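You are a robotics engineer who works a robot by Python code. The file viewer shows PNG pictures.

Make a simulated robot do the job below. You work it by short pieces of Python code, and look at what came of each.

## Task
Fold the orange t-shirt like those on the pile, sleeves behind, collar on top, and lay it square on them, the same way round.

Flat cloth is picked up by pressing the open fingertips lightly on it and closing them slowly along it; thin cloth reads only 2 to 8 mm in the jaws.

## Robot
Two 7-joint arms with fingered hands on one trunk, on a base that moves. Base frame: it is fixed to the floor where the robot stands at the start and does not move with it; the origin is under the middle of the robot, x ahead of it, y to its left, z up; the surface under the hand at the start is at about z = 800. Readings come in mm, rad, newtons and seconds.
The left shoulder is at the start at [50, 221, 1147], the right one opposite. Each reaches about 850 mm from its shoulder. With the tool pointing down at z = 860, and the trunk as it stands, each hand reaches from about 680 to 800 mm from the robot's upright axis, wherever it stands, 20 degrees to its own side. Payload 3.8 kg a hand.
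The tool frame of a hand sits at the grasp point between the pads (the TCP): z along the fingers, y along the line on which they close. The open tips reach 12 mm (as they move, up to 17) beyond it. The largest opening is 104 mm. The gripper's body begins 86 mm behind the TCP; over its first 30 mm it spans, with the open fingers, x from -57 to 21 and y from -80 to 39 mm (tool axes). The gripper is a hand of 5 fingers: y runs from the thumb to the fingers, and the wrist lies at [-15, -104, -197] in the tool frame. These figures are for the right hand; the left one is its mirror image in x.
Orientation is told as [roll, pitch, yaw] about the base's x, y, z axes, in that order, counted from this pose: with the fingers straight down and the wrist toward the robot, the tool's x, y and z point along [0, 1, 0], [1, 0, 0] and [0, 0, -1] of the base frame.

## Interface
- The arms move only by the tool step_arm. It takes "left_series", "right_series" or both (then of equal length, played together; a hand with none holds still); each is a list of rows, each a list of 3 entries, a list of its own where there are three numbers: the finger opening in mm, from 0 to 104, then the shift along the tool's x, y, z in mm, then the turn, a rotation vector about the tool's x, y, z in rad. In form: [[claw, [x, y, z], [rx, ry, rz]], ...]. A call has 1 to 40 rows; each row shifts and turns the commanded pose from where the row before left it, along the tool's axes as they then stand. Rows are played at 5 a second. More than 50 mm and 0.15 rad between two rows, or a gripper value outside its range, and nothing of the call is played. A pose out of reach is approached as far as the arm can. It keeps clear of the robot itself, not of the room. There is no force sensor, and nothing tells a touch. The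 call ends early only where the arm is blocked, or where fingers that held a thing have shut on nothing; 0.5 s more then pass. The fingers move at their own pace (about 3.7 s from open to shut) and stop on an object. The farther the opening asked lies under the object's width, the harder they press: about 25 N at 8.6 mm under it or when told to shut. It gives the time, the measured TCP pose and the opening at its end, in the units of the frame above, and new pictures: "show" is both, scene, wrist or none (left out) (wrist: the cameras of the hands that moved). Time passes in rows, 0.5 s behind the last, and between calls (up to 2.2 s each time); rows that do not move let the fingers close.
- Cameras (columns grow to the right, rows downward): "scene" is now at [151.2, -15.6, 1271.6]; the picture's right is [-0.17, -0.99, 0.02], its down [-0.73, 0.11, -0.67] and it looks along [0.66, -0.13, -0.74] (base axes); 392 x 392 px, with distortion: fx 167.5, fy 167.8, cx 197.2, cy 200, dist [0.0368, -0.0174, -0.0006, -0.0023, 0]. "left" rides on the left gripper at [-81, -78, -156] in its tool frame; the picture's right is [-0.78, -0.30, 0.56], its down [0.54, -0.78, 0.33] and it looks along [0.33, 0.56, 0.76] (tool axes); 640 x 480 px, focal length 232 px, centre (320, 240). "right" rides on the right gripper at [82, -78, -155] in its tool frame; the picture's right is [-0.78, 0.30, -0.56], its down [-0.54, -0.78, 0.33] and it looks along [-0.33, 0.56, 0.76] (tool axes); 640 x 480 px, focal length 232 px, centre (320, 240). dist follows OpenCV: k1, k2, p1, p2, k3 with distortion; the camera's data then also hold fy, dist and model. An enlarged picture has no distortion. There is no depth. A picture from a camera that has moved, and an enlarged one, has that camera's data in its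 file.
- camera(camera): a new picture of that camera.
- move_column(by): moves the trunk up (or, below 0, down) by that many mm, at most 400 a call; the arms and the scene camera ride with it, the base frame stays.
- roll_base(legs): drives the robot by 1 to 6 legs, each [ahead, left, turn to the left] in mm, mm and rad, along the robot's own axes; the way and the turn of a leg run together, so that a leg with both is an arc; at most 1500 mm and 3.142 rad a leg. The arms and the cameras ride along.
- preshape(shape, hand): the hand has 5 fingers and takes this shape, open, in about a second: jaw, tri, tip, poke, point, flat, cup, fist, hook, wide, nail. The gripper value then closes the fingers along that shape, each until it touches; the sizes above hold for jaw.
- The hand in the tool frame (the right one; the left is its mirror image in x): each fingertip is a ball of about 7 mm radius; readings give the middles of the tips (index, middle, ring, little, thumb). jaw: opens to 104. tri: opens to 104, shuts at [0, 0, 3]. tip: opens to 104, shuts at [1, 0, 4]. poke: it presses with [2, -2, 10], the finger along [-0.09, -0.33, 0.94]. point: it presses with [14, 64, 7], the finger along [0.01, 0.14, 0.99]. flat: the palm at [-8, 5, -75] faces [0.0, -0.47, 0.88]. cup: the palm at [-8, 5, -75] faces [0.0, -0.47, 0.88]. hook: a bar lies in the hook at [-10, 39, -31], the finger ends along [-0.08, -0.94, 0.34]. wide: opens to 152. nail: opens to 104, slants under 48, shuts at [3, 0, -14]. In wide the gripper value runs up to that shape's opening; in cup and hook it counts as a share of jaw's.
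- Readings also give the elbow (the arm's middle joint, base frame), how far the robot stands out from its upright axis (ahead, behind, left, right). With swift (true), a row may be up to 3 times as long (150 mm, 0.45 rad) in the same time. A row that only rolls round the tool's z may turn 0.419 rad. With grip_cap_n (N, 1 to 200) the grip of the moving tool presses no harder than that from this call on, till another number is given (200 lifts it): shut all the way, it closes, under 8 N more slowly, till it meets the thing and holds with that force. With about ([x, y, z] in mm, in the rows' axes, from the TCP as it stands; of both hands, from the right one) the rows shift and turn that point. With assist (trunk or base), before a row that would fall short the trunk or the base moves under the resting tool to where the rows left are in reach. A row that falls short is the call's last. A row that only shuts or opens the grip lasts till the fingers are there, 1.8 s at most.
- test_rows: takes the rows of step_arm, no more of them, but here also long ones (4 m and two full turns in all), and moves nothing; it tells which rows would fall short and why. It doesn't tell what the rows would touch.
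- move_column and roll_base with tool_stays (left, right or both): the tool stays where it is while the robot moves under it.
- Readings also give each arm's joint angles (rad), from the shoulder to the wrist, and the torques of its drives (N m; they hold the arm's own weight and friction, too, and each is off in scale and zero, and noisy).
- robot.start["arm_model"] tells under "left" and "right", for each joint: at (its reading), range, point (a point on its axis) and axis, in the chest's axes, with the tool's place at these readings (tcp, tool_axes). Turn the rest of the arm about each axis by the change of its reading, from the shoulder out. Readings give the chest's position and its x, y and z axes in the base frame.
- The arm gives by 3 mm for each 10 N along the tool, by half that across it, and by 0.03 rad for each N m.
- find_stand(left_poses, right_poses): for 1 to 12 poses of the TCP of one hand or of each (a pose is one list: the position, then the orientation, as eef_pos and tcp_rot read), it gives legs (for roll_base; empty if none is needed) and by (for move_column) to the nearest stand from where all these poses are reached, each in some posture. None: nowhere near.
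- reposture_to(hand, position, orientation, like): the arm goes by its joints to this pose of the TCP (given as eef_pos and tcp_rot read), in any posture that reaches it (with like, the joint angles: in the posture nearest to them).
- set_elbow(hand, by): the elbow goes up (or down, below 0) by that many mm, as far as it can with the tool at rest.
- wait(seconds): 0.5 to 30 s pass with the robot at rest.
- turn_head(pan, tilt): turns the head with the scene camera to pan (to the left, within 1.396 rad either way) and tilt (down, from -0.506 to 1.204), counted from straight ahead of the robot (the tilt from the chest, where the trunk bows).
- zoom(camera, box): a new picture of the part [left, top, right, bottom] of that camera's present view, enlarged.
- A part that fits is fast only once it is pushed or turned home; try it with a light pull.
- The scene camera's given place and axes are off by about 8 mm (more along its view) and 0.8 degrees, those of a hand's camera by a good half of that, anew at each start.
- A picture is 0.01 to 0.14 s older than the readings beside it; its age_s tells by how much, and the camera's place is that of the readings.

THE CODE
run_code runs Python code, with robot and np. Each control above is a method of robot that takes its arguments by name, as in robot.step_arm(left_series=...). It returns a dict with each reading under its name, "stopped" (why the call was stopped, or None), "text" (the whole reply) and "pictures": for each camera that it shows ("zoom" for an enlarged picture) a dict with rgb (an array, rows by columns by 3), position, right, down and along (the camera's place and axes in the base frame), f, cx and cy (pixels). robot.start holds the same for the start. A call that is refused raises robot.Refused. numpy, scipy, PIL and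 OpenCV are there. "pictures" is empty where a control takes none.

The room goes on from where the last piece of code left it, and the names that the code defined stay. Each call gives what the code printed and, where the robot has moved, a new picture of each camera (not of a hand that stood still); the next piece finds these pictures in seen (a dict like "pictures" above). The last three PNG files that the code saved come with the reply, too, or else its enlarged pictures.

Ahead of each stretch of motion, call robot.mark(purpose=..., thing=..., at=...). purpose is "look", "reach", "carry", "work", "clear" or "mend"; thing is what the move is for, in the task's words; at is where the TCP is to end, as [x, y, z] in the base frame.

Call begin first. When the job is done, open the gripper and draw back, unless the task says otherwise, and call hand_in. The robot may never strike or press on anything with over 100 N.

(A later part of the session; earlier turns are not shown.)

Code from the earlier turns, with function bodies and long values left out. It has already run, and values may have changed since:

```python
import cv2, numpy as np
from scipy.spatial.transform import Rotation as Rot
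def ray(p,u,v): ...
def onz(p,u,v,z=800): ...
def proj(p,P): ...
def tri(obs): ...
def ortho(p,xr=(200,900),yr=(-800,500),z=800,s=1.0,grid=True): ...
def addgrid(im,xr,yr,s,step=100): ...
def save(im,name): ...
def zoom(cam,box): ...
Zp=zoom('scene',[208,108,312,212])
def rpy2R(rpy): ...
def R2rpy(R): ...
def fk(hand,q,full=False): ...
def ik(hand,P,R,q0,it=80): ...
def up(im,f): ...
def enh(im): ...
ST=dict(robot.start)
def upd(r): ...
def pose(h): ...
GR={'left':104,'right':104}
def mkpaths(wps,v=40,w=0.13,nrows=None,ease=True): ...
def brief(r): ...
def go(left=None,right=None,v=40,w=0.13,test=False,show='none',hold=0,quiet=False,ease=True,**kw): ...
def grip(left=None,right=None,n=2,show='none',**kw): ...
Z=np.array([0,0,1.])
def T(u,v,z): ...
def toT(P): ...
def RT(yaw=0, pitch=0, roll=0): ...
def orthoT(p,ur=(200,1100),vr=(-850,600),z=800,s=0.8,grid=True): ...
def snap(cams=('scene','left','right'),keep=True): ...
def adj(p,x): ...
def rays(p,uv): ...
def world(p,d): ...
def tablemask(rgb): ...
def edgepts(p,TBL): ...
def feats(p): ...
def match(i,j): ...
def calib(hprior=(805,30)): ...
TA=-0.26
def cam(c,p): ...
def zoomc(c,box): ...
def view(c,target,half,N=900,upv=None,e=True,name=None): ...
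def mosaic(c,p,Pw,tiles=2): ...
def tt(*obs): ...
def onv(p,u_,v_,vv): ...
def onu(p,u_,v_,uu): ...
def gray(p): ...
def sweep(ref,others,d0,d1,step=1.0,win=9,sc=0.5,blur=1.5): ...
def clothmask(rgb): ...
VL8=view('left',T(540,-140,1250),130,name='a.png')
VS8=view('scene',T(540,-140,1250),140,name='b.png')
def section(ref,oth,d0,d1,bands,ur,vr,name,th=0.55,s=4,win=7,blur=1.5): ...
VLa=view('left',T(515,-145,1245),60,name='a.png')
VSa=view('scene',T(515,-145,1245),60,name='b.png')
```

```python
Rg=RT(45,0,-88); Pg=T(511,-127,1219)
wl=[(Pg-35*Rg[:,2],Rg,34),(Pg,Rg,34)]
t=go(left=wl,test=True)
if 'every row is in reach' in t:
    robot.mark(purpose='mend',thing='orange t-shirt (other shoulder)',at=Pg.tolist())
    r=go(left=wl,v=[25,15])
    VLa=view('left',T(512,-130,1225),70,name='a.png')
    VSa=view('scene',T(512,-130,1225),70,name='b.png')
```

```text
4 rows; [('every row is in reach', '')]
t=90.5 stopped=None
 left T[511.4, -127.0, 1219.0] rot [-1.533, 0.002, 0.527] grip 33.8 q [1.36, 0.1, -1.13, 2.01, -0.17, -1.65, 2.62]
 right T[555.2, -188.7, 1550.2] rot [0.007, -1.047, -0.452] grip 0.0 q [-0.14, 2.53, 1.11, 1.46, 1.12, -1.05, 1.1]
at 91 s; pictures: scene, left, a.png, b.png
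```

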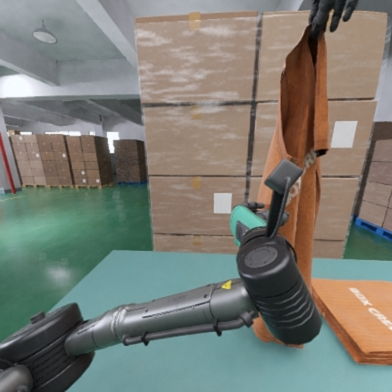

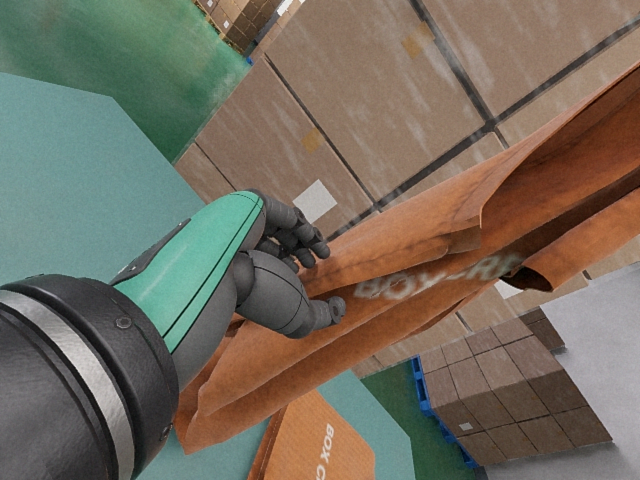

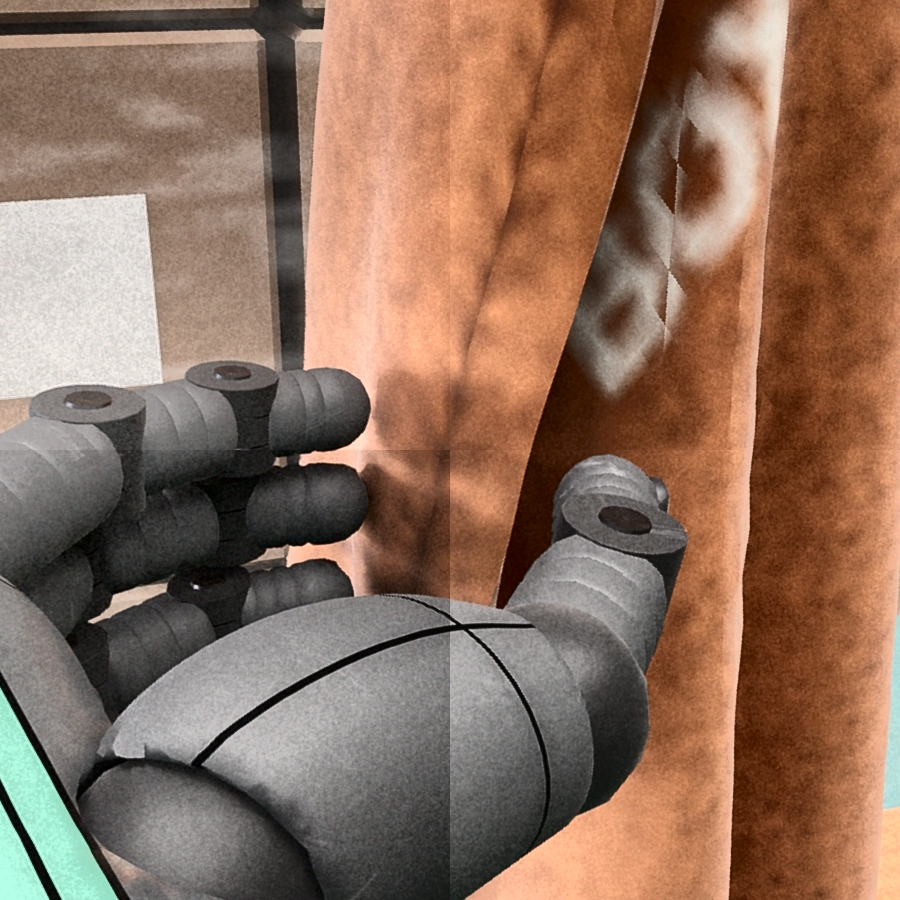

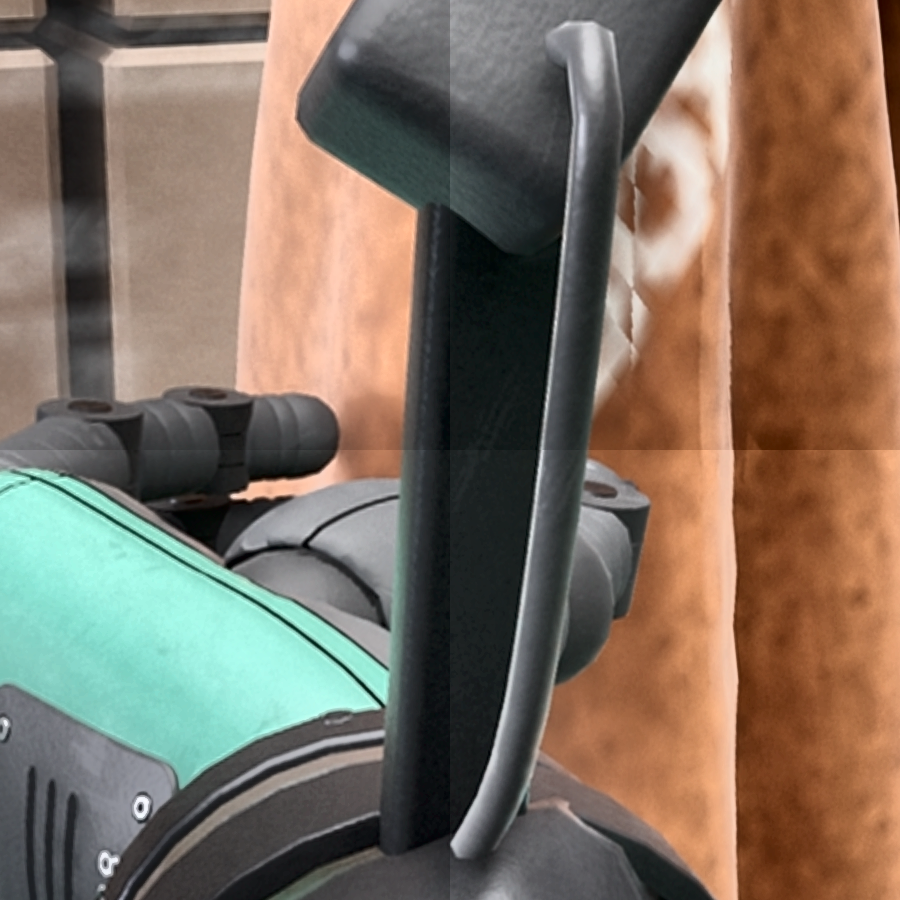

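```python
for P in [(500.9,-160.5,1265.5),(509.4,-153.9,1228.8),(506.7,-121.2,1198.3),(501.9,-125.1,1226)]: print(proj(VLa,T(*P)).round(),proj(VSa,T(*P)).round())
p,R=pose('left'); print([toT(p+R@np.array(f)).round() for f in ST['left_fingertips']])
print(tt((VLa,705,178),(VSa,662,195)))
```

```text
[680. 193.] [664. 191.]
[600. 416.] [598. 416.]
[407. 623.] [409. 630.]
[439. 475.] [444. 464.]
[array([ 530., -112., 1224.]), array([ 531., -114., 1207.]), array([ 528., -109., 1191.]), array([ 521.,  -98., 1178.]), array([ 496., -147., 1219.])]
(array([ 484.2, -153.5, 1269.9]), array([2.2, 2.2]))
at 91 s; pictures: none, as the robot has not moved
```

```python
r=grip(left=0,n=1)
wl=[(T(510,-10,1290),RT(20,10,-70),0)]
wr=[(T(545,-189,1535),RT(-3,57,0),0)]
t=go(left=wl,right=wr,test=True)
if 'every row is in reach' in t:
    robot.mark(purpose='work',thing='orange t-shirt',at=wl[-1][0].tolist())
    r=go(left=wl,right=wr,v=30)
    VL8=view('left',T(520,-50,1290),130,name='a.png')
```

```text
t=93.0 stopped=None
 left T[511.4, -127.0, 1218.9] rot [-1.533, 0.002, 0.527] grip 0.0 q [1.36, 0.1, -1.13, 2.01, -0.17, -1.65, 2.62]
 right T[555.2, -188.8, 1550.1] rot [0.007, -1.047, -0.452] grip 0.0 q [-0.14, 2.53, 1.11, 1.46, 1.12, -1.05, 1.1]
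6 rows; [('every row is in reach', '')]
t=94.7 stopped=None
 left T[509.4, -10.0, 1290.8] rot [-1.22, -0.178, 0.087] grip 0.0 q [1.46, 0.6, -0.71, 2.13, 0.74, -1.27, 1.94]
 right T[546.0, -189.4, 1534.7] rot [-0.002, -0.993, -0.318] grip 0.0 q [-0.14, 2.43, 1.15, 1.52, 1.23, -0.98, 0.99]
at 95 s; pictures: scene, right, left, a.png
```

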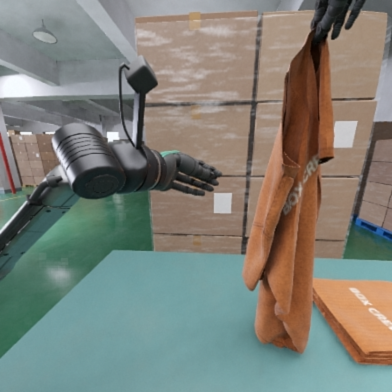

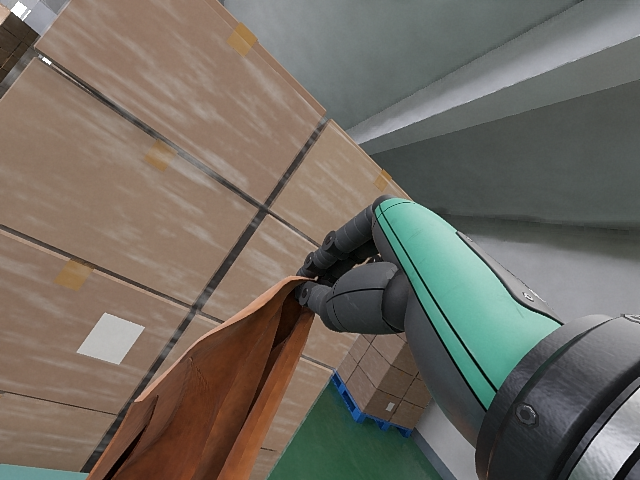

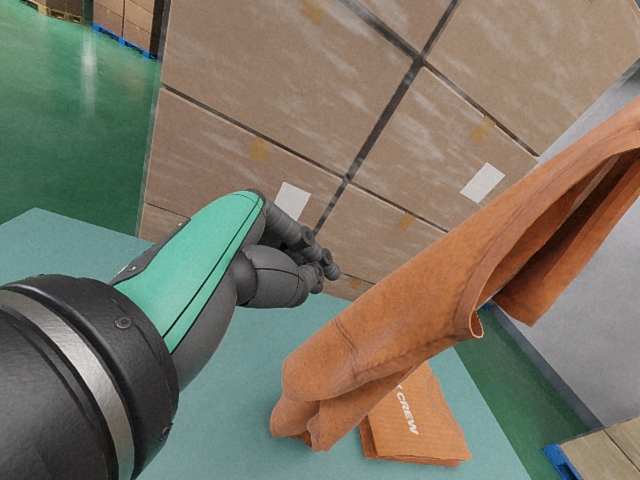

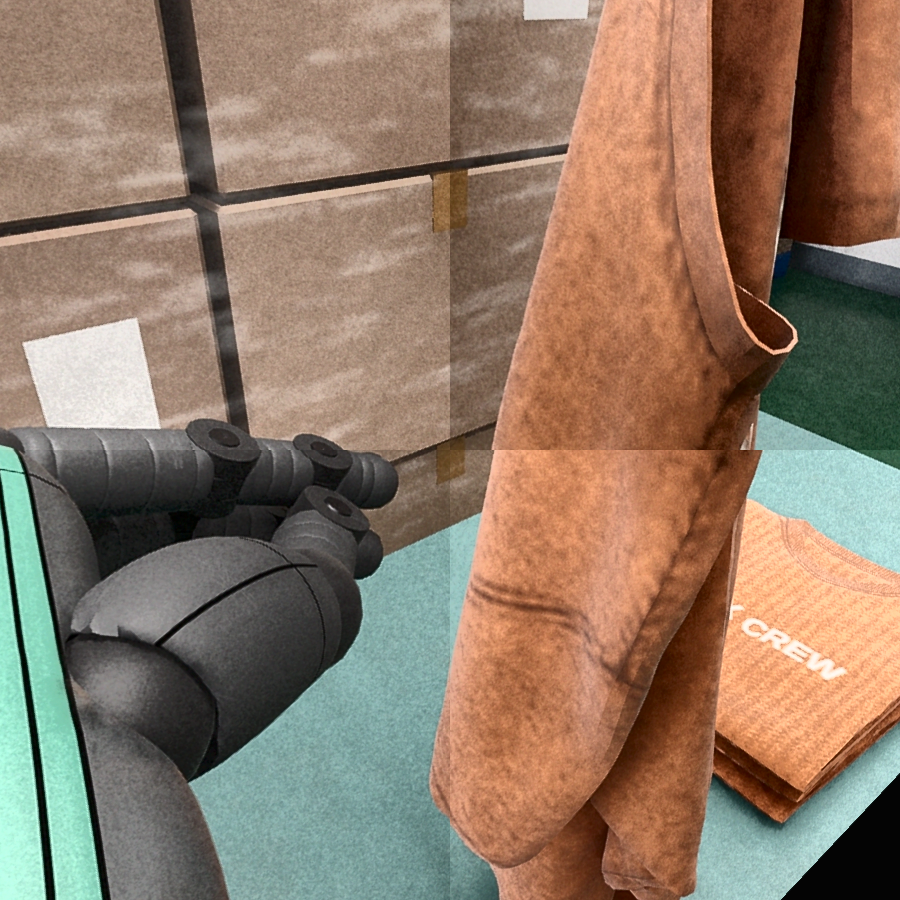

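```python
print(ST['left_fingertips'],ST['right_fingertips'])
VLb=view('left',T(505,-140,1240),100,name='a.png')
VSb=view('scene',T(505,-140,1240),100,name='b.png')
section(VLb,[VSb],170,400,[(1180,1210),(1210,1245),(1245,1280),(1280,1315)],(440,660),(-260,-40),'c.png',blur=2.5,win=9)
print(toT(VLb['position']))
```

```text
[[-6.8, 2.5, 5.5], [10.3, -1.9, 3.6], [29.2, 1.7, -0.3], [43.6, 4.6, -12.5], [1.5, 9.3, -2.2]] [[5.9, 8.2, 5.1], [-10.3, 1.6, 4.4], [-27.1, -0.1, 1.1], [-42.5, 0.9, -11.9], [2.0, -4.9, 2.9]]
[ 368.7302   67.5804 1404.0417]
at 98 s; pictures: a.png, b.png, c.png
```

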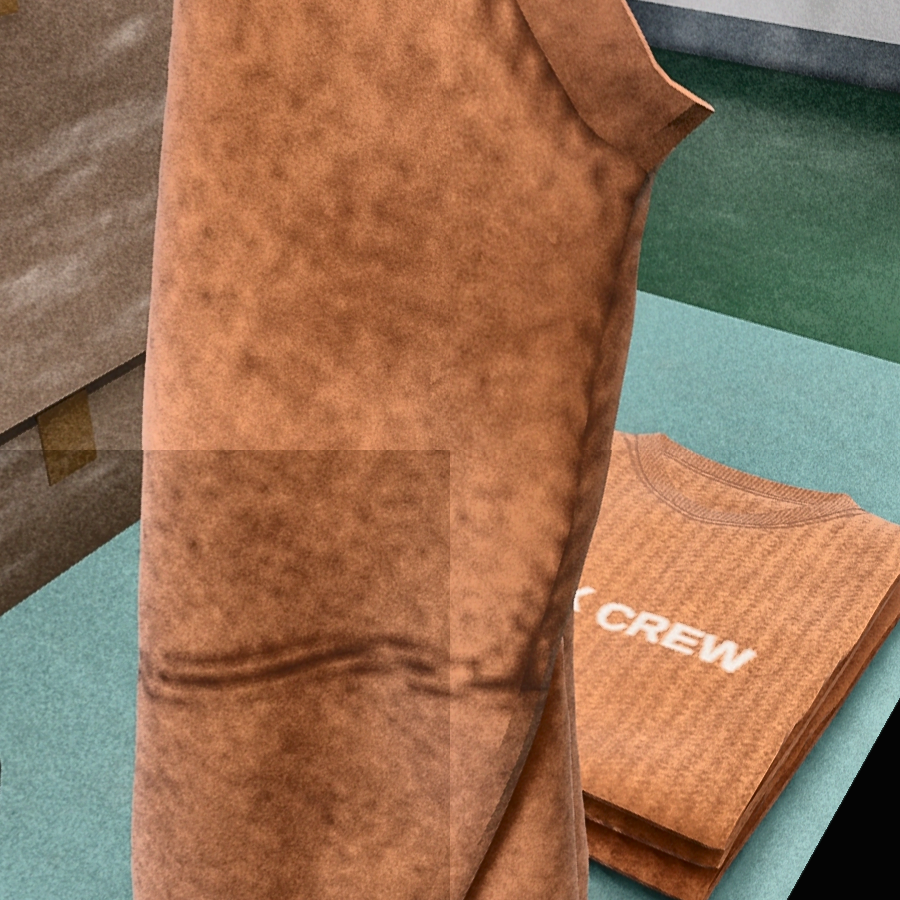

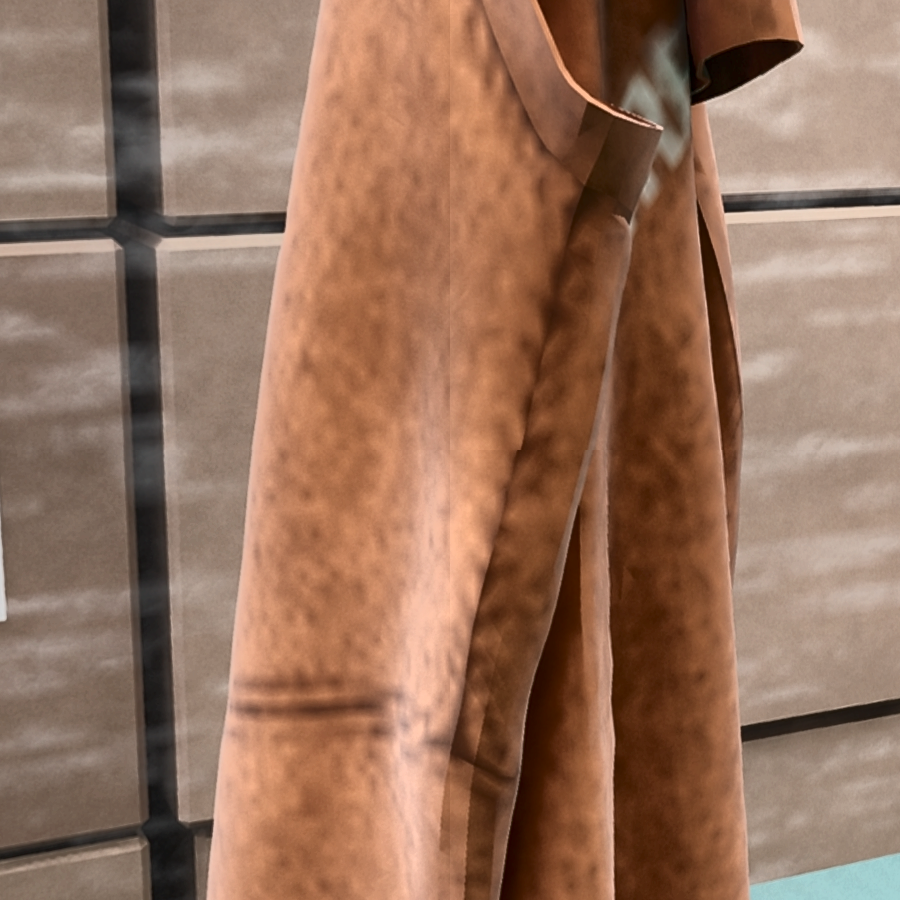

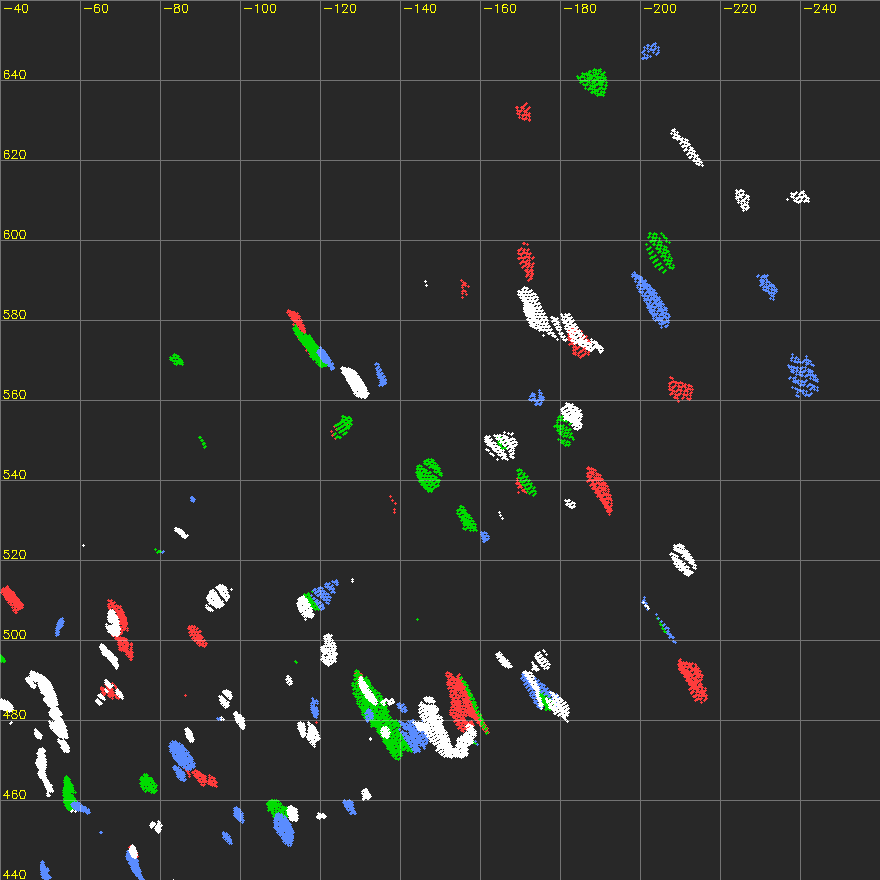

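```python
print(tt((VLb,650,172),(VSb,585,185)),tt((VLb,545,688),(VSb,450,750)),tt((VLb,380,655),(VSb,385,703)),tt((VLb,710,108),(VSb,612,118)))
VRb=view('right',pose('right')[0],50,name='a.png')
VSc=view('scene',pose('right')[0]-40*Z,90,name='b.png')
```

```text
(array([ 471.4, -156.9, 1303.5]), array([3.4, 3.4])) (array([ 474.7, -130.4, 1185.8]), array([4.5, 4.5])) (array([ 520.5, -130.9, 1176.7]), array([1.4, 1.4])) (array([ 460.9, -157.1, 1317.6]), array([3.9, 3.9]))
at 99 s; pictures: a.png, b.png
```

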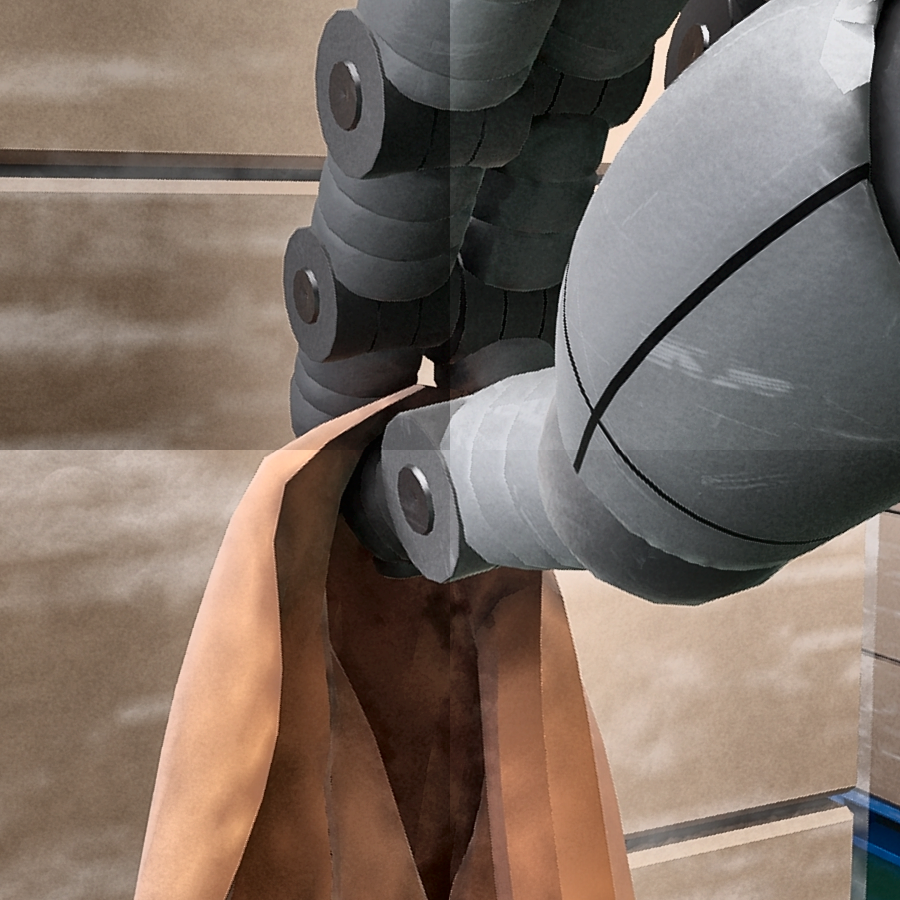

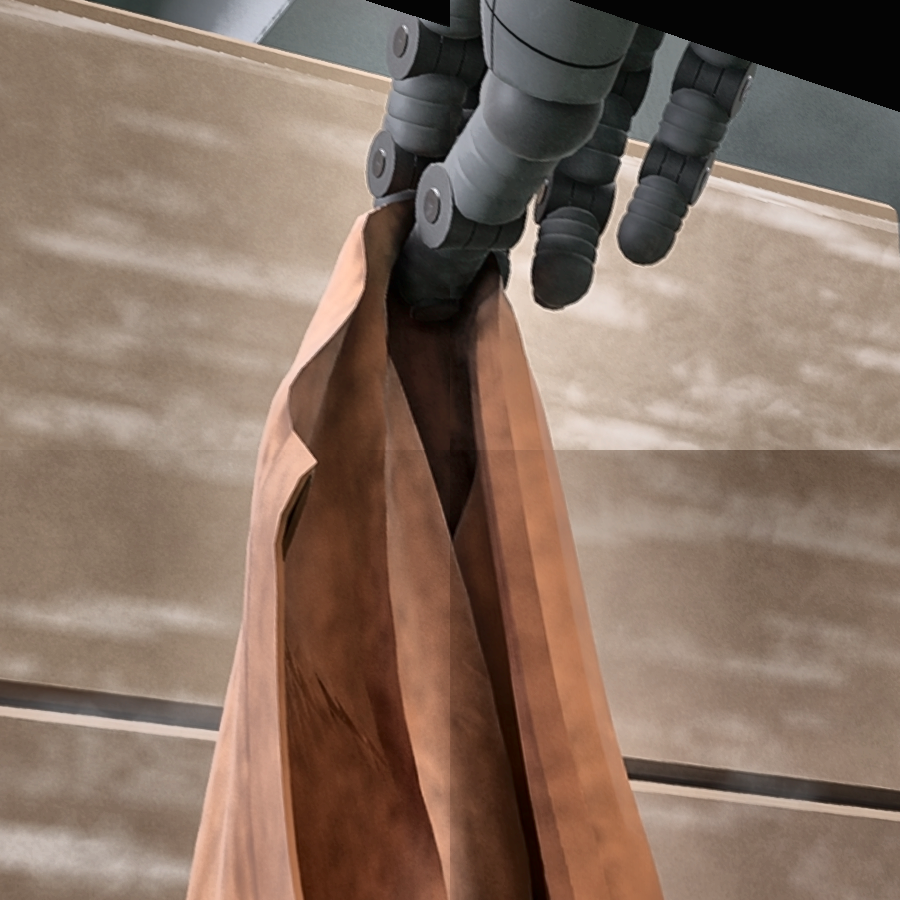

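```python
for yw,rl in [(55,-88),(62,-88),(68,-88),(62,-70),(70,-60)]:
    Rg=RT(yw,0,rl); Pg=T(489,-141,1206)
    print(yw,rl); t=go(left=[(Pg-45*Rg[:,2],Rg,38),(Pg,Rg,38)],test=True)
```

```text
55 -88
8 rows; [('every row is in reach', '')]
62 -88
9 rows; [('every row is in reach', '')]
68 -88
9 rows; [('every row is in reach', '')]
62 -70
8 rows; [('left hand would fall short', 'row 6 (row 6: joint 6, 7 at its end (1 is at the shoulder); short by 9.0 mm and 0.052 rad; another posture of the arm reaches the last pose; with assist the robot looks for a place from which the rows are in reach)')]
70 -60
10 rows; [('left hand would fall short', 'row 8 (row 8: joint 6, 7 at its end (1 is at the shoulder); short by 17.0 mm and 0.105 rad; another posture of the arm reaches the last pose; with assist the robot looks for a place from which the rows are in reach)')]
at 99 s; pictures: scene
```

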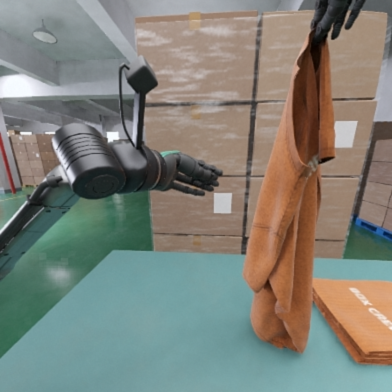

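```python
Rg=RT(64,0,-88); Pg=T(489,-141,1206)
robot.mark(purpose='mend',thing='orange t-shirt (other shoulder)',at=Pg.tolist())
r=go(left=[(Pg-45*Rg[:,2],Rg,38)],v=30)
VLc=view('left',T(480,-140,1225),80,name='a.png')
print(proj(VLc,T(474.7,-130.4,1185.8)),proj(VLc,T(471.4,-156.9,1303.5)))
```

```text
t=100.9 stopped=None
 left T[448.6, -122.3, 1207.2] rot [-1.536, 0.004, 0.864] grip 36.0 q [1.14, -0.24, -1.16, 1.95, -0.74, -2.01, 2.4]
 right T[545.2, -189.9, 1534.3] rot [0.0, -0.993, -0.311] grip 0.0 q [-0.14, 2.43, 1.15, 1.52, 1.24, -0.98, 0.99]
[399.1087 662.7651] [564.035  -25.0144]
at 101 s; pictures: scene, left, a.png
```

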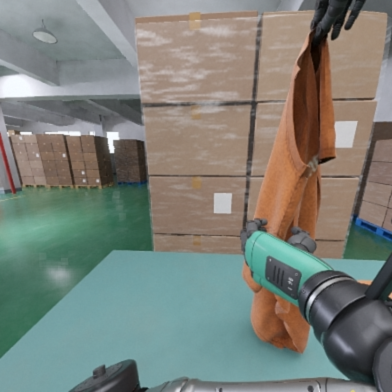

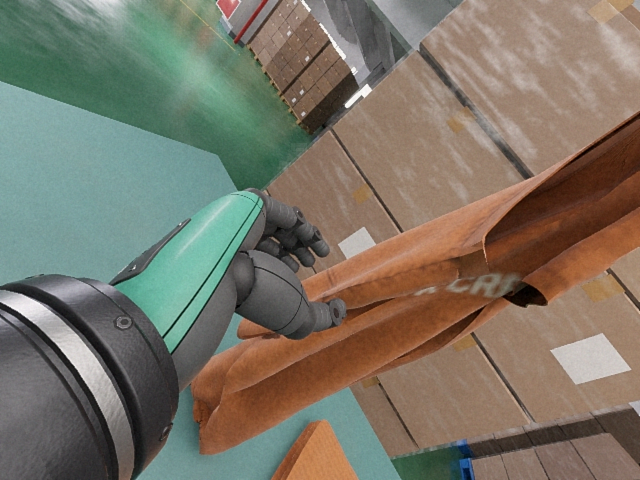

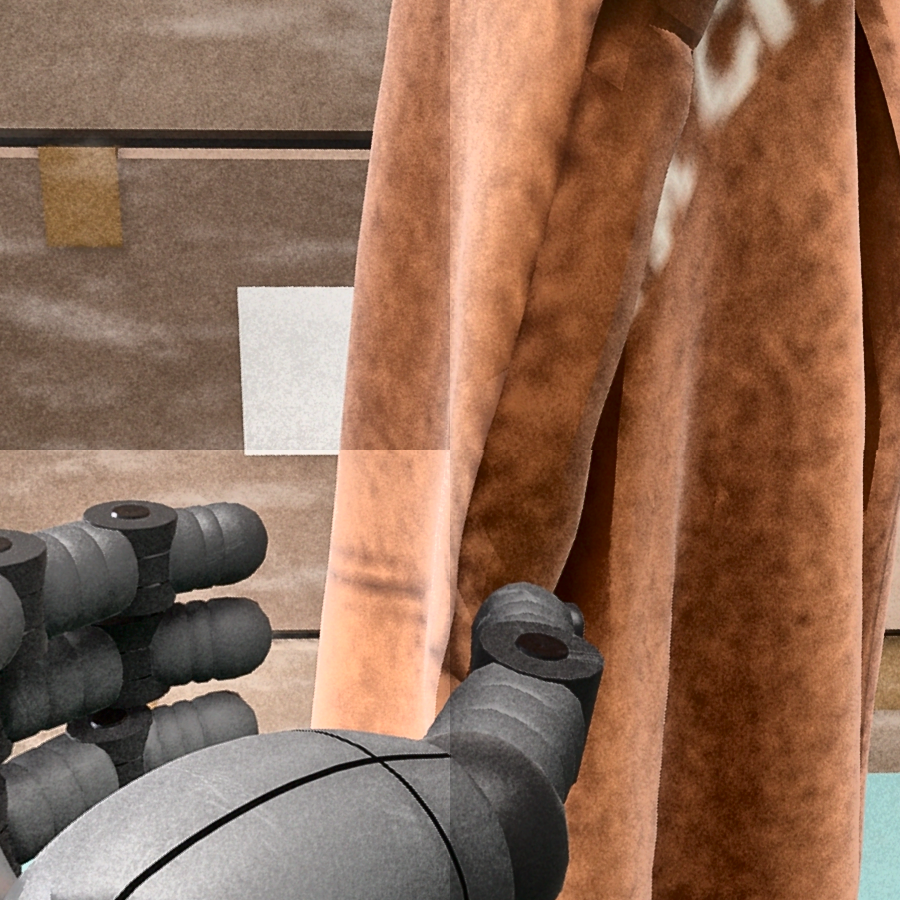

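```python
print(tt((VLb,545,688),(VLc,443,655)),tt((VLb,545,688),(VLc,443,655),(VSb,450,750)),tt((VLb,380,655),(VLc,420,593)),tt((VSb,630,222),(VLc,692,50)),tt((VSb,545,640),(VLc,572,555)),tt((VSb,610,640),(VLc,675,555)))
print(toT(VLc['position']))
for a in [(462,520),(572,555),(610,520),(675,555)]:
    print(a,[onu(VLc,*a,uu) for uu in(480,500)])
p,R=pose('left'); print([toT(p+R@np.array(f)).round() for f in ST['left_fingertips']])
```

```text
(array([ 477.1, -138.1, 1185.2]), array([0.7, 0.7])) (array([ 478.6, -135.2, 1183.3]), array([3.3, 3.8, 6.7])) (array([ 522.5, -134.6, 1176.3]), array([1.3, 1.3])) (array([ 504.1, -184.2, 1290.6]), array([2., 2.])) (array([ 512.4, -167.6, 1189.6]), array([0.6, 0.6])) (array([ 529.1, -194.1, 1181.1]), array([1.4, 1.4]))
[ 272.6293 -129.9569 1293.9613]
(462, 520) [array([ 480. , -142.2, 1211.6]), array([ 500. , -143.4, 1203.6])]
(572, 555) [array([ 480. , -162.5, 1204.3]), array([ 500. , -165.6, 1195.6])]
(610, 520) [array([ 480. , -169.2, 1211.1]), array([ 500. , -173. , 1203.1])]
(675, 555) [array([ 480. , -181.6, 1203.9]), array([ 500. , -186.6, 1195.2])]
[array([ 463., -101., 1213.]), array([ 463., -101., 1196.]), array([ 459.,  -99., 1180.]), array([ 449.,  -90., 1165.]), array([ 440., -148., 1207.])]
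at 101 s; pictures: none, as the robot has not moved
```

```python
Pg=T(493,-149,1206)
r=go(left=[(T(468,-137,1206),Rg,38),(Pg,Rg,38)],v=15)
VLd=view('left',T(490,-145,1215),70,name='a.png')
r=grip(left=0,n=1); print(ST['left_fingertips'])
VLe=view('left',T(490,-145,1215),70,name='b.png')
```

```text
t=103.0 stopped=None
 left T[493.5, -148.7, 1206.2] rot [-1.538, -0.005, 0.853] grip 36.0 q [1.35, -0.2, -1.22, 1.77, -0.48, -1.97, 2.62]
 right T[545.8, -189.5, 1534.7] rot [-0.002, -0.993, -0.311] grip 0.0 q [-0.14, 2.43, 1.15, 1.52, 1.24, -0.98, 0.99]
t=105.3 stopped=None
 left T[493.5, -148.5, 1206.1] rot [-1.538, -0.005, 0.853] grip 0.0 q [1.35, -0.2, -1.22, 1.77, -0.48, -1.97, 2.62]
 right T[545.7, -189.4, 1534.8] rot [-0.002, -0.993, -0.309] grip 0.0 q [-0.14, 2.43, 1.15, 1.52, 1.24, -0.98, 0.99]
[[-6.6, 7.0, 4.7], [9.0, 2.7, 4.4], [28.6, 0.0, -0.8], [43.4, 0.6, -13.6], [-1.6, -7.1, 3.4]]
at 106 s; pictures: scene, left, a.png, b.png
```

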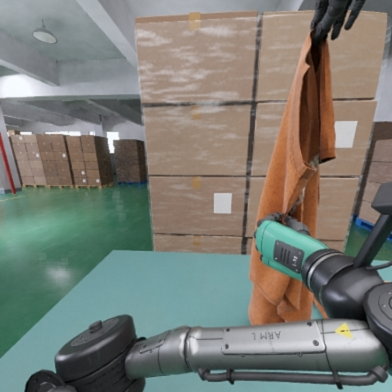

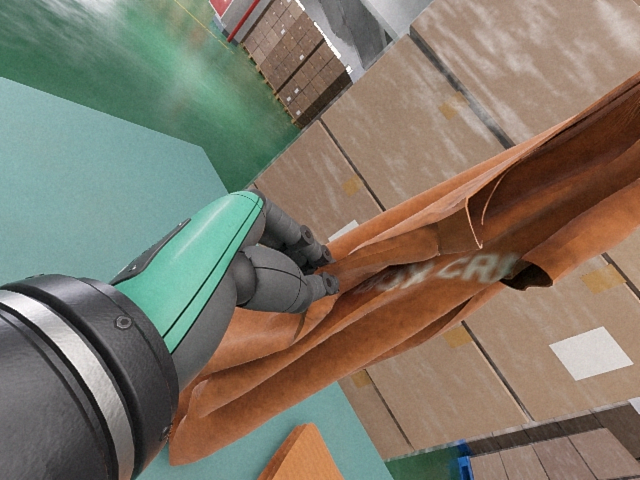

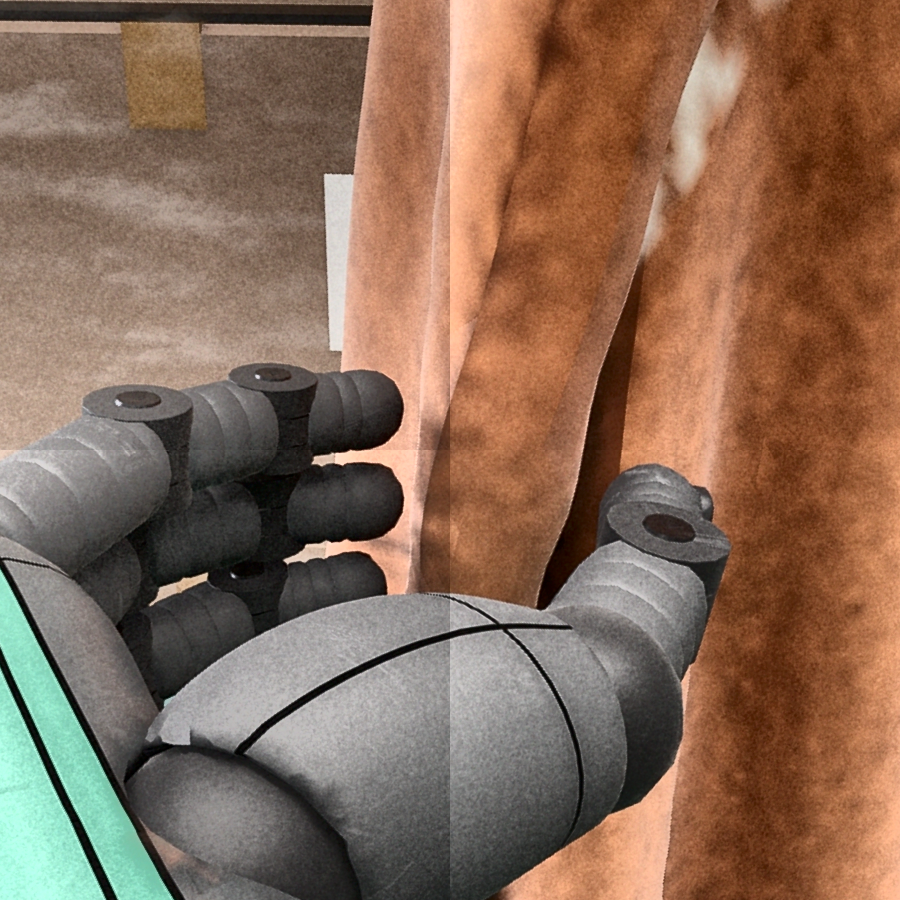

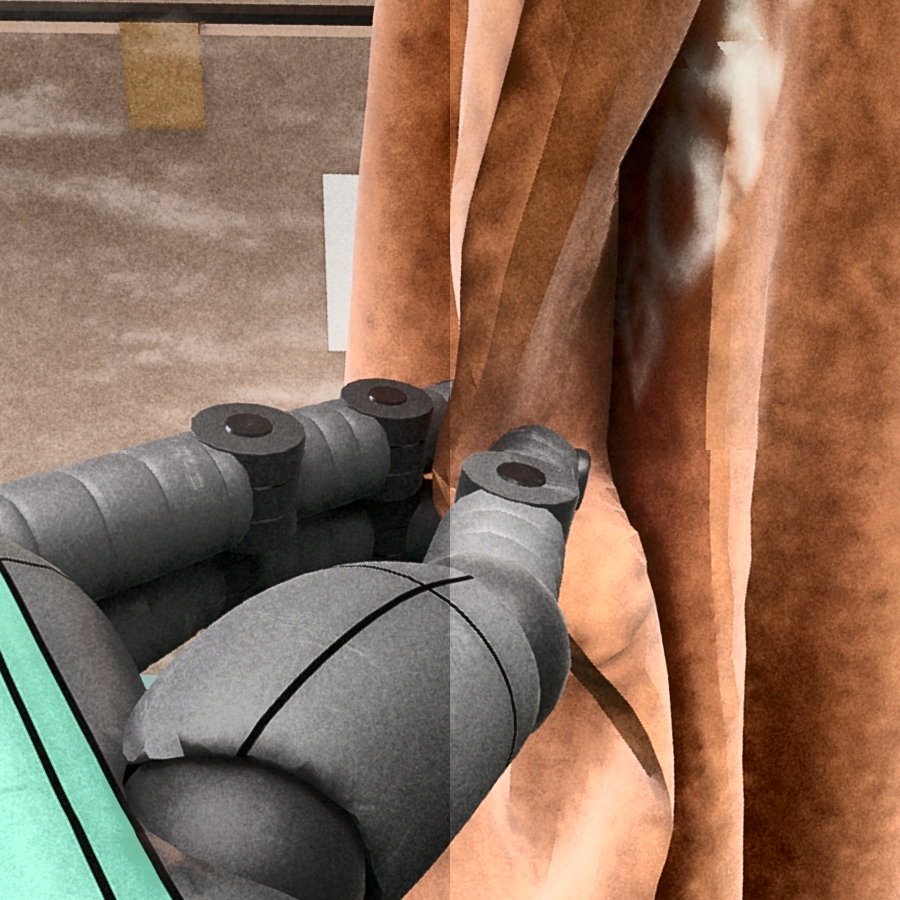

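```python
wl=[(T(495,-30,1270),RT(30,5,-75),0),(T(510,120,1400),RT(0,30,-35),0),(T(520,175,1510),RT(-10,50,0),0)]
wr=[(T(540,-187,1530),RT(0,56,0),0),(T(530,-183,1520),RT(5,53,0),0),(T(520,-180,1510),RT(10,50,0),0)]
t=go(left=wl,right=wr,test=True)
if 'every row is in reach' in t:
    robot.mark(purpose='work',thing='orange t-shirt',at=wl[-1][0].tolist())
    r=go(left=wl,right=wr,v=35,hold=2); print(ST['left_fingertips'])
    VS9=view('scene',T(520,0,1200),430,name='a.png')
```

```text
18 rows; [('every row is in reach', '')]
t=110.9 stopped=None
 left T[519.7, 176.3, 1509.5] rot [-0.007, -0.875, -0.424] grip 0.0 q [2.1, 0.6, -0.66, 1.55, 0.88, -1.49, 0.51]
 right T[519.6, -179.2, 1509.7] rot [0.0, -0.878, -0.085] grip 0.0 q [-0.18, 2.3, 1.25, 1.57, 1.5, -0.94, 0.73]
[[-6.7, 7.6, 5.1], [9.0, 2.7, 4.4], [28.6, 0.0, -0.8], [43.4, 0.6, -13.6], [-1.7, -7.1, 3.9]]
at 111 s; pictures: scene, right, left, a.png
```

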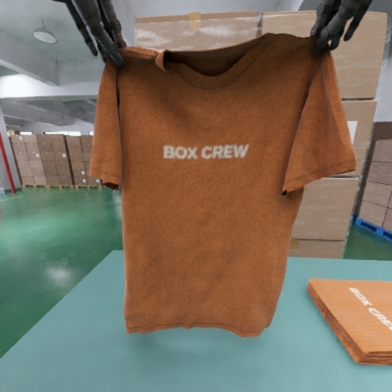

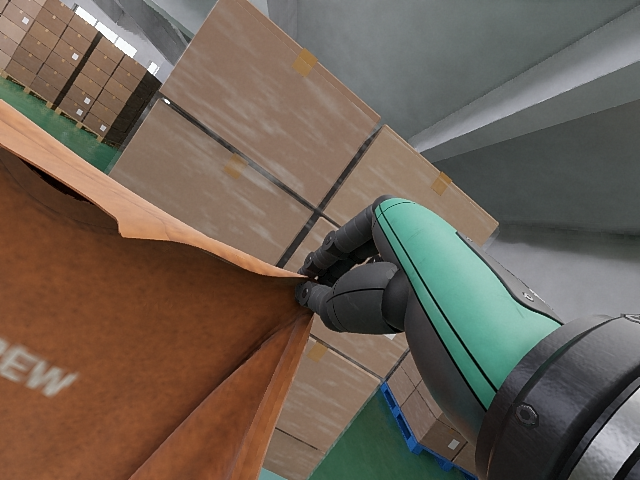

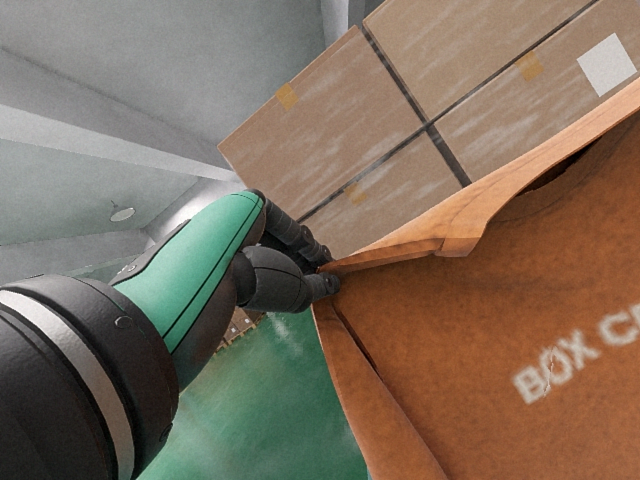

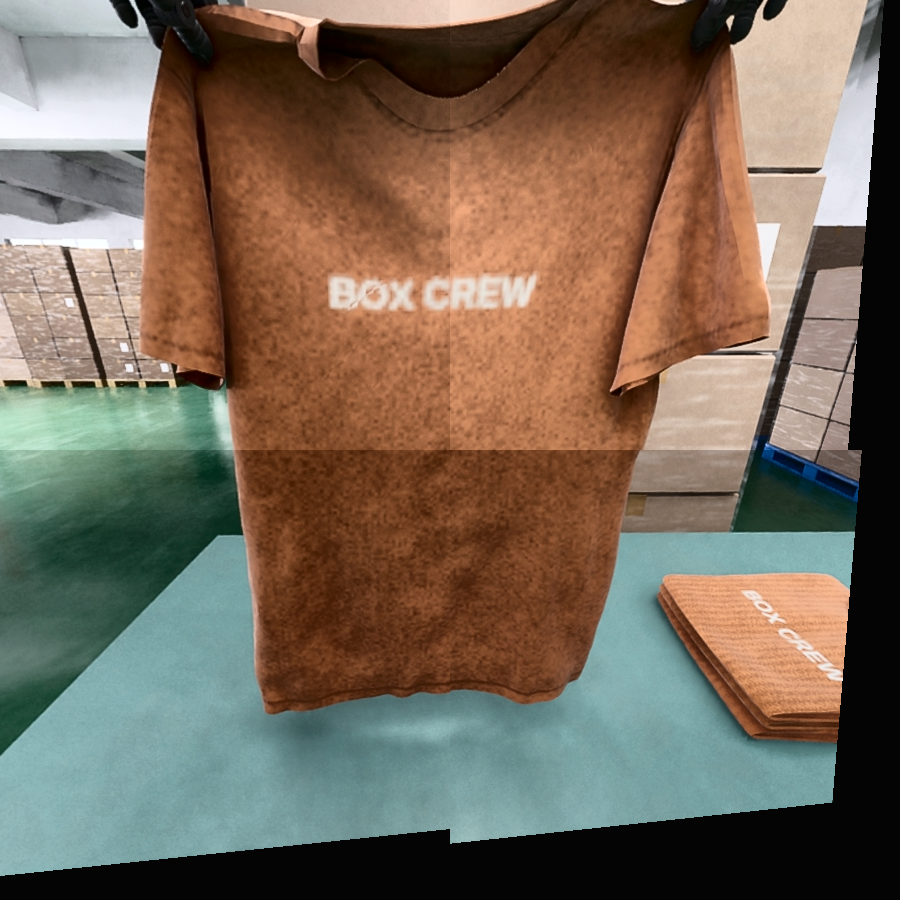

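```python
VS9=view('scene',T(520,0,1200),430,name='a.png')
print([onu(VS9,*a,540) for a in [(265,712),(580,680),(228,390),(658,390),(330,295),(537,293),(140,352),(768,337),(450,130)]])
Zq=cam('scene',Zp)
for zz in (855,862):
  print(zz,{n:toT(onz(Zq,u/2.5,v/2.5,zz)).round().tolist()[:2] for n,(u,v) in dict(nearbot=(340,645),farbot=(76,295),farsh=(580,220),nearsh=(922,512),farcol=(685,290),nearcol=(873,444),B=(320,305),W=(560,512)).items()})
print(toT(onz(Zq,292/2.5,713/2.5,812)))
VP=view('scene',T(630,-560,850),230,name='b.png',e=False)
```

```text
[array([540. , 243.5, 826.3]), array([ 540. , -167.5,  877.1]), array([ 540. ,  210.6, 1254.3]), array([ 540. , -200.5, 1253.3]), array([ 540. ,  105.4, 1338.4]), array([ 540. ,  -77.2, 1340.1]), array([ 540. ,  284.1, 1289.7]), array([ 540. , -293.9, 1302.4]), array([ 540. ,   -0.3, 1458.4])]
855 {'nearbot': [503.0, -392.0], 'farbot': [767.0, -400.0], 'farsh': [771.0, -716.0], 'nearsh': [504.0, -710.0], 'farcol': [694.0, -727.0], 'nearcol': [554.0, -727.0], 'B': [729.0, -520.0], 'W': [551.0, -538.0]}
862 {'nearbot': [497.0, -386.0], 'farbot': [757.0, -394.0], 'farsh': [761.0, -704.0], 'nearsh': [498.0, -698.0], 'farcol': [685.0, -716.0], 'nearcol': [547.0, -715.0], 'B': [719.0, -512.0], 'W': [544.0, -529.0]}
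[ 509.2695 -387.0516  812.    ]
at 113 s; pictures: a.png, b.png
```

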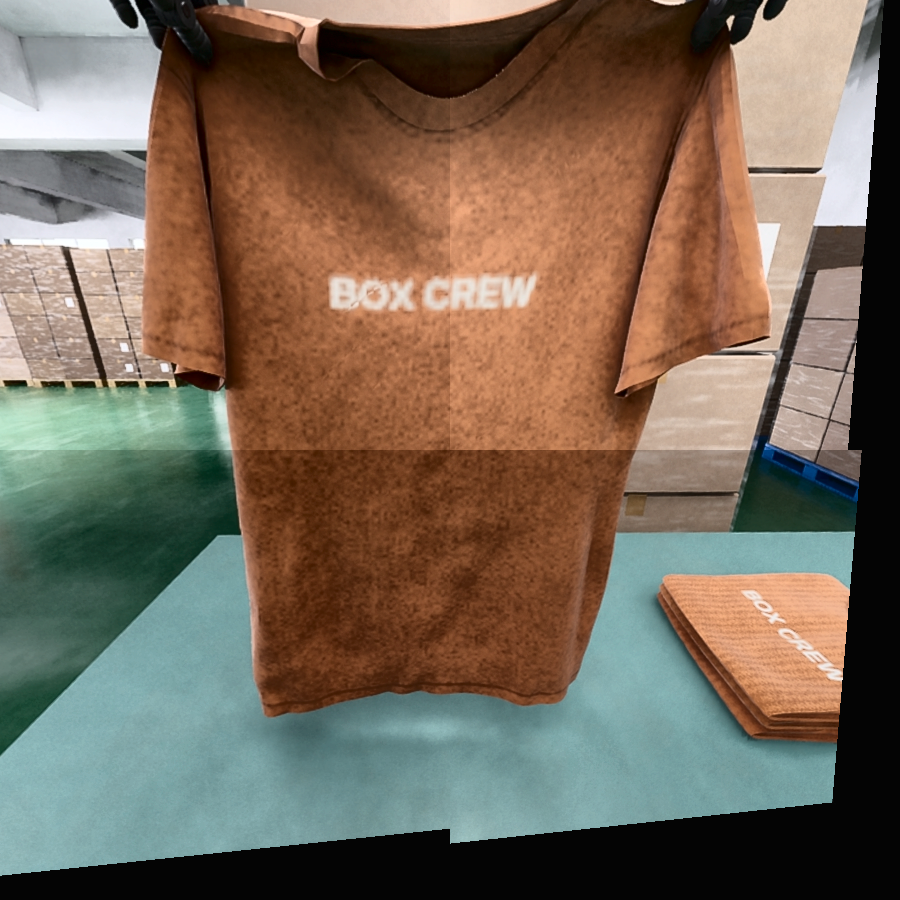

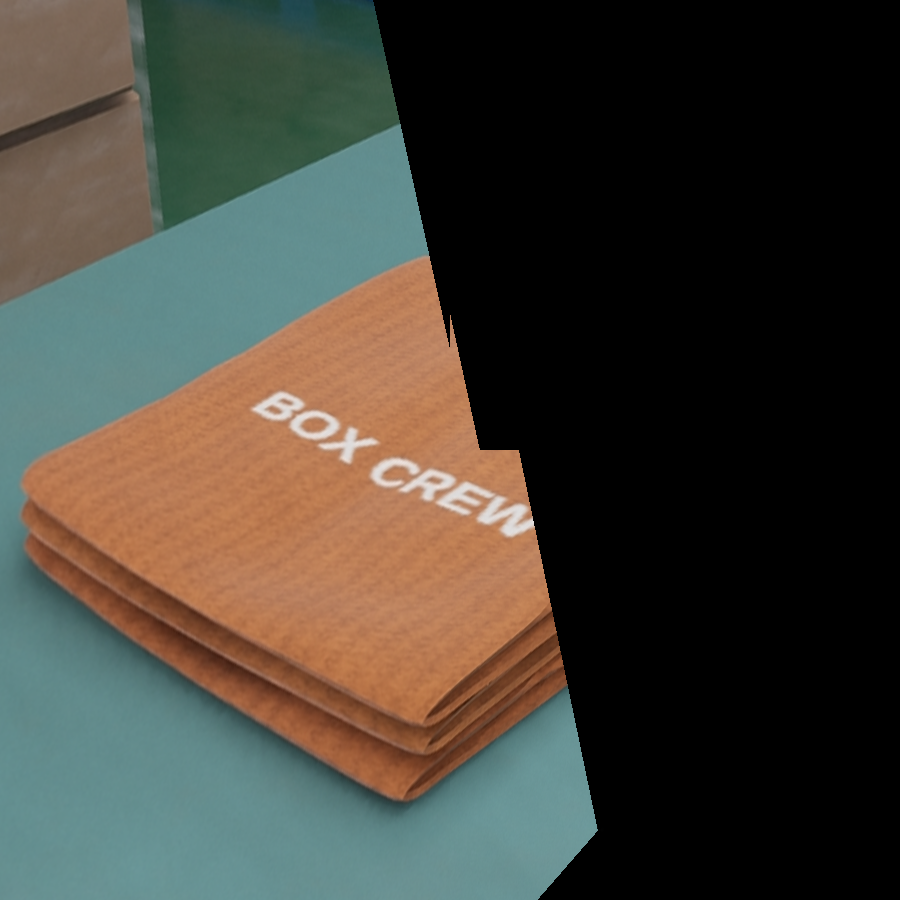

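```python
def basepose():
    x,y,h=ST['robot x, y, heading']; return np.array([x,y,0.]),h
def hyp(P,R,ub,vb,thb,dz=0):
    # pose as it would stand to the present base, were the base at table (ub,vb) turned thb deg
    b,h=basepose(); Q=Rot.from_euler('z',h-(TA+np.radians(thb))).as_matrix()
    return b+Q@(P-T(ub,vb,0))-dz*Z, Q@R
def longrows(h,poses,g=None):
    p,R=pose(h); rows=[]
    for P2,R2 in poses:
        rows.append([GR[h] if g is None else g,(R.T@(P2-p)).tolist(),Rot.from_matrix(R.T@R2).as_rotvec().tolist()]); p,R=P2,R2
    return rows
def tst(left=None,right=None):
    a={h+'_series':longrows(h,x) for h,x in(('left',left),('right',right)) if x is not None}
    t=robot.test_rows(**a); print('  ',[(k[:5],v[:230]) for k,v in t.items() if 'fingertips' not in k and k not in('text','pictures','stopped')]); return t
c=560
def layposes(v,z,f,yl=-75,yr=-45):
    return (T(c+178,v,z),RT(yl,40-25*f,30)),(T(c-178,v,z),RT(yr,45-35*f,0))
for thb,ub,v0,v1 in [(0,30,-150,150),(-30,30,-300,50),(-30,40,-330,0),(-40,40,-380,0),(-40,60,-400,-30)]:
    print(thb,ub,v0,v1)
    L=[];Rr=[]
    for v,z,f in [(v0,1470,0),((v0+v1)/2,1290,.25),(v1,1120,.5),(v0,1120,.5),((v0+v1)/2,960,.75),(v1,822,1)]:
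        a,b=layposes(v,z,f); L.append(hyp(*a,ub,0,thb)); Rr.append(hyp(*b,ub,0,thb))
    tst(L,Rr)
```

```text
0 30 -150 150
   [('left ', 'row 1, 2 (row 1: the arm is stretched; short by 82.0 mm and 0.192 rad; another posture of the arm reaches the last pose; with assist the robot looks for a place from which the rows are in reach)'), ('right', 'row 1, 2, 3, 4, 5, 6 (row 1: joint 2 at its end (1 is at the shoulder); short by 54.0 mm and 0.297 rad; the last pose is in reach with the trunk moved by 50.0 mm; with assist the robot looks for a place from which the rows are in ')]
-30 30 -300 50
   [('left ', 'row 1 (row 1: the arm is stretched; short by 35.0 mm and 0.07 rad; another posture of the arm reaches the last pose; with assist the robot looks for a place from which the rows are in reach)'), ('right', 'row 1, 2, 3, 4, 5, 6 (row 1: joint 2 at its end (1 is at the shoulder); short by 27.0 mm and 0.087 rad; no clear posture reaches the last pose from here; it does with the base -71.0 mm ahead and 71.0 to the left; it does with the ')]
-30 40 -330 0
   [('left ', 'row 1 (row 1: the arm is stretched; short by 45.0 mm and 0.07 rad; another posture of the arm reaches the last pose; with assist the robot looks for a place from which the rows are in reach)'), ('right', 'row 1, 2, 3, 4, 5, 6 (row 1: joint 2 at its end (1 is at the shoulder); short by 5.0 mm and 0.017 rad; the last pose is in reach with the trunk moved by 50.0 mm; with assist the robot looks for a place from which the rows are in r')]
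-40 40 -380 0
   [('left ', 'row 1 (row 1: the arm is stretched; short by 41.0 mm and 0.07 rad; another posture of the arm reaches the last pose; with assist the robot looks for a place from which the rows are in reach)'), ('right', 'row 1, 2, 3, 4, 5, 6 (row 1: joint 2 at its end (1 is at the shoulder); short by 22.0 mm and 0.052 rad; no clear posture reaches the last pose from here; it does with the base -71.0 mm ahead and 71.0 to the left; it does with the ')]
-40 60 -400 -30
   [('left ', 'row 1 (row 1: the arm is stretched; short by 40.0 mm and 0.07 rad; another posture of the arm reaches the last pose; with assist the robot looks for a place from which the rows are in reach)'), ('right', 'row 2, 3, 4, 5, 6 (row 2: joint 2 at its end (1 is at the shoulder); short by 215.0 mm and 0.122 rad; another posture of the arm reaches the last pose; with assist the robot looks for a place from which the rows are in reach)')]
at 113 s; pictures: scene
```

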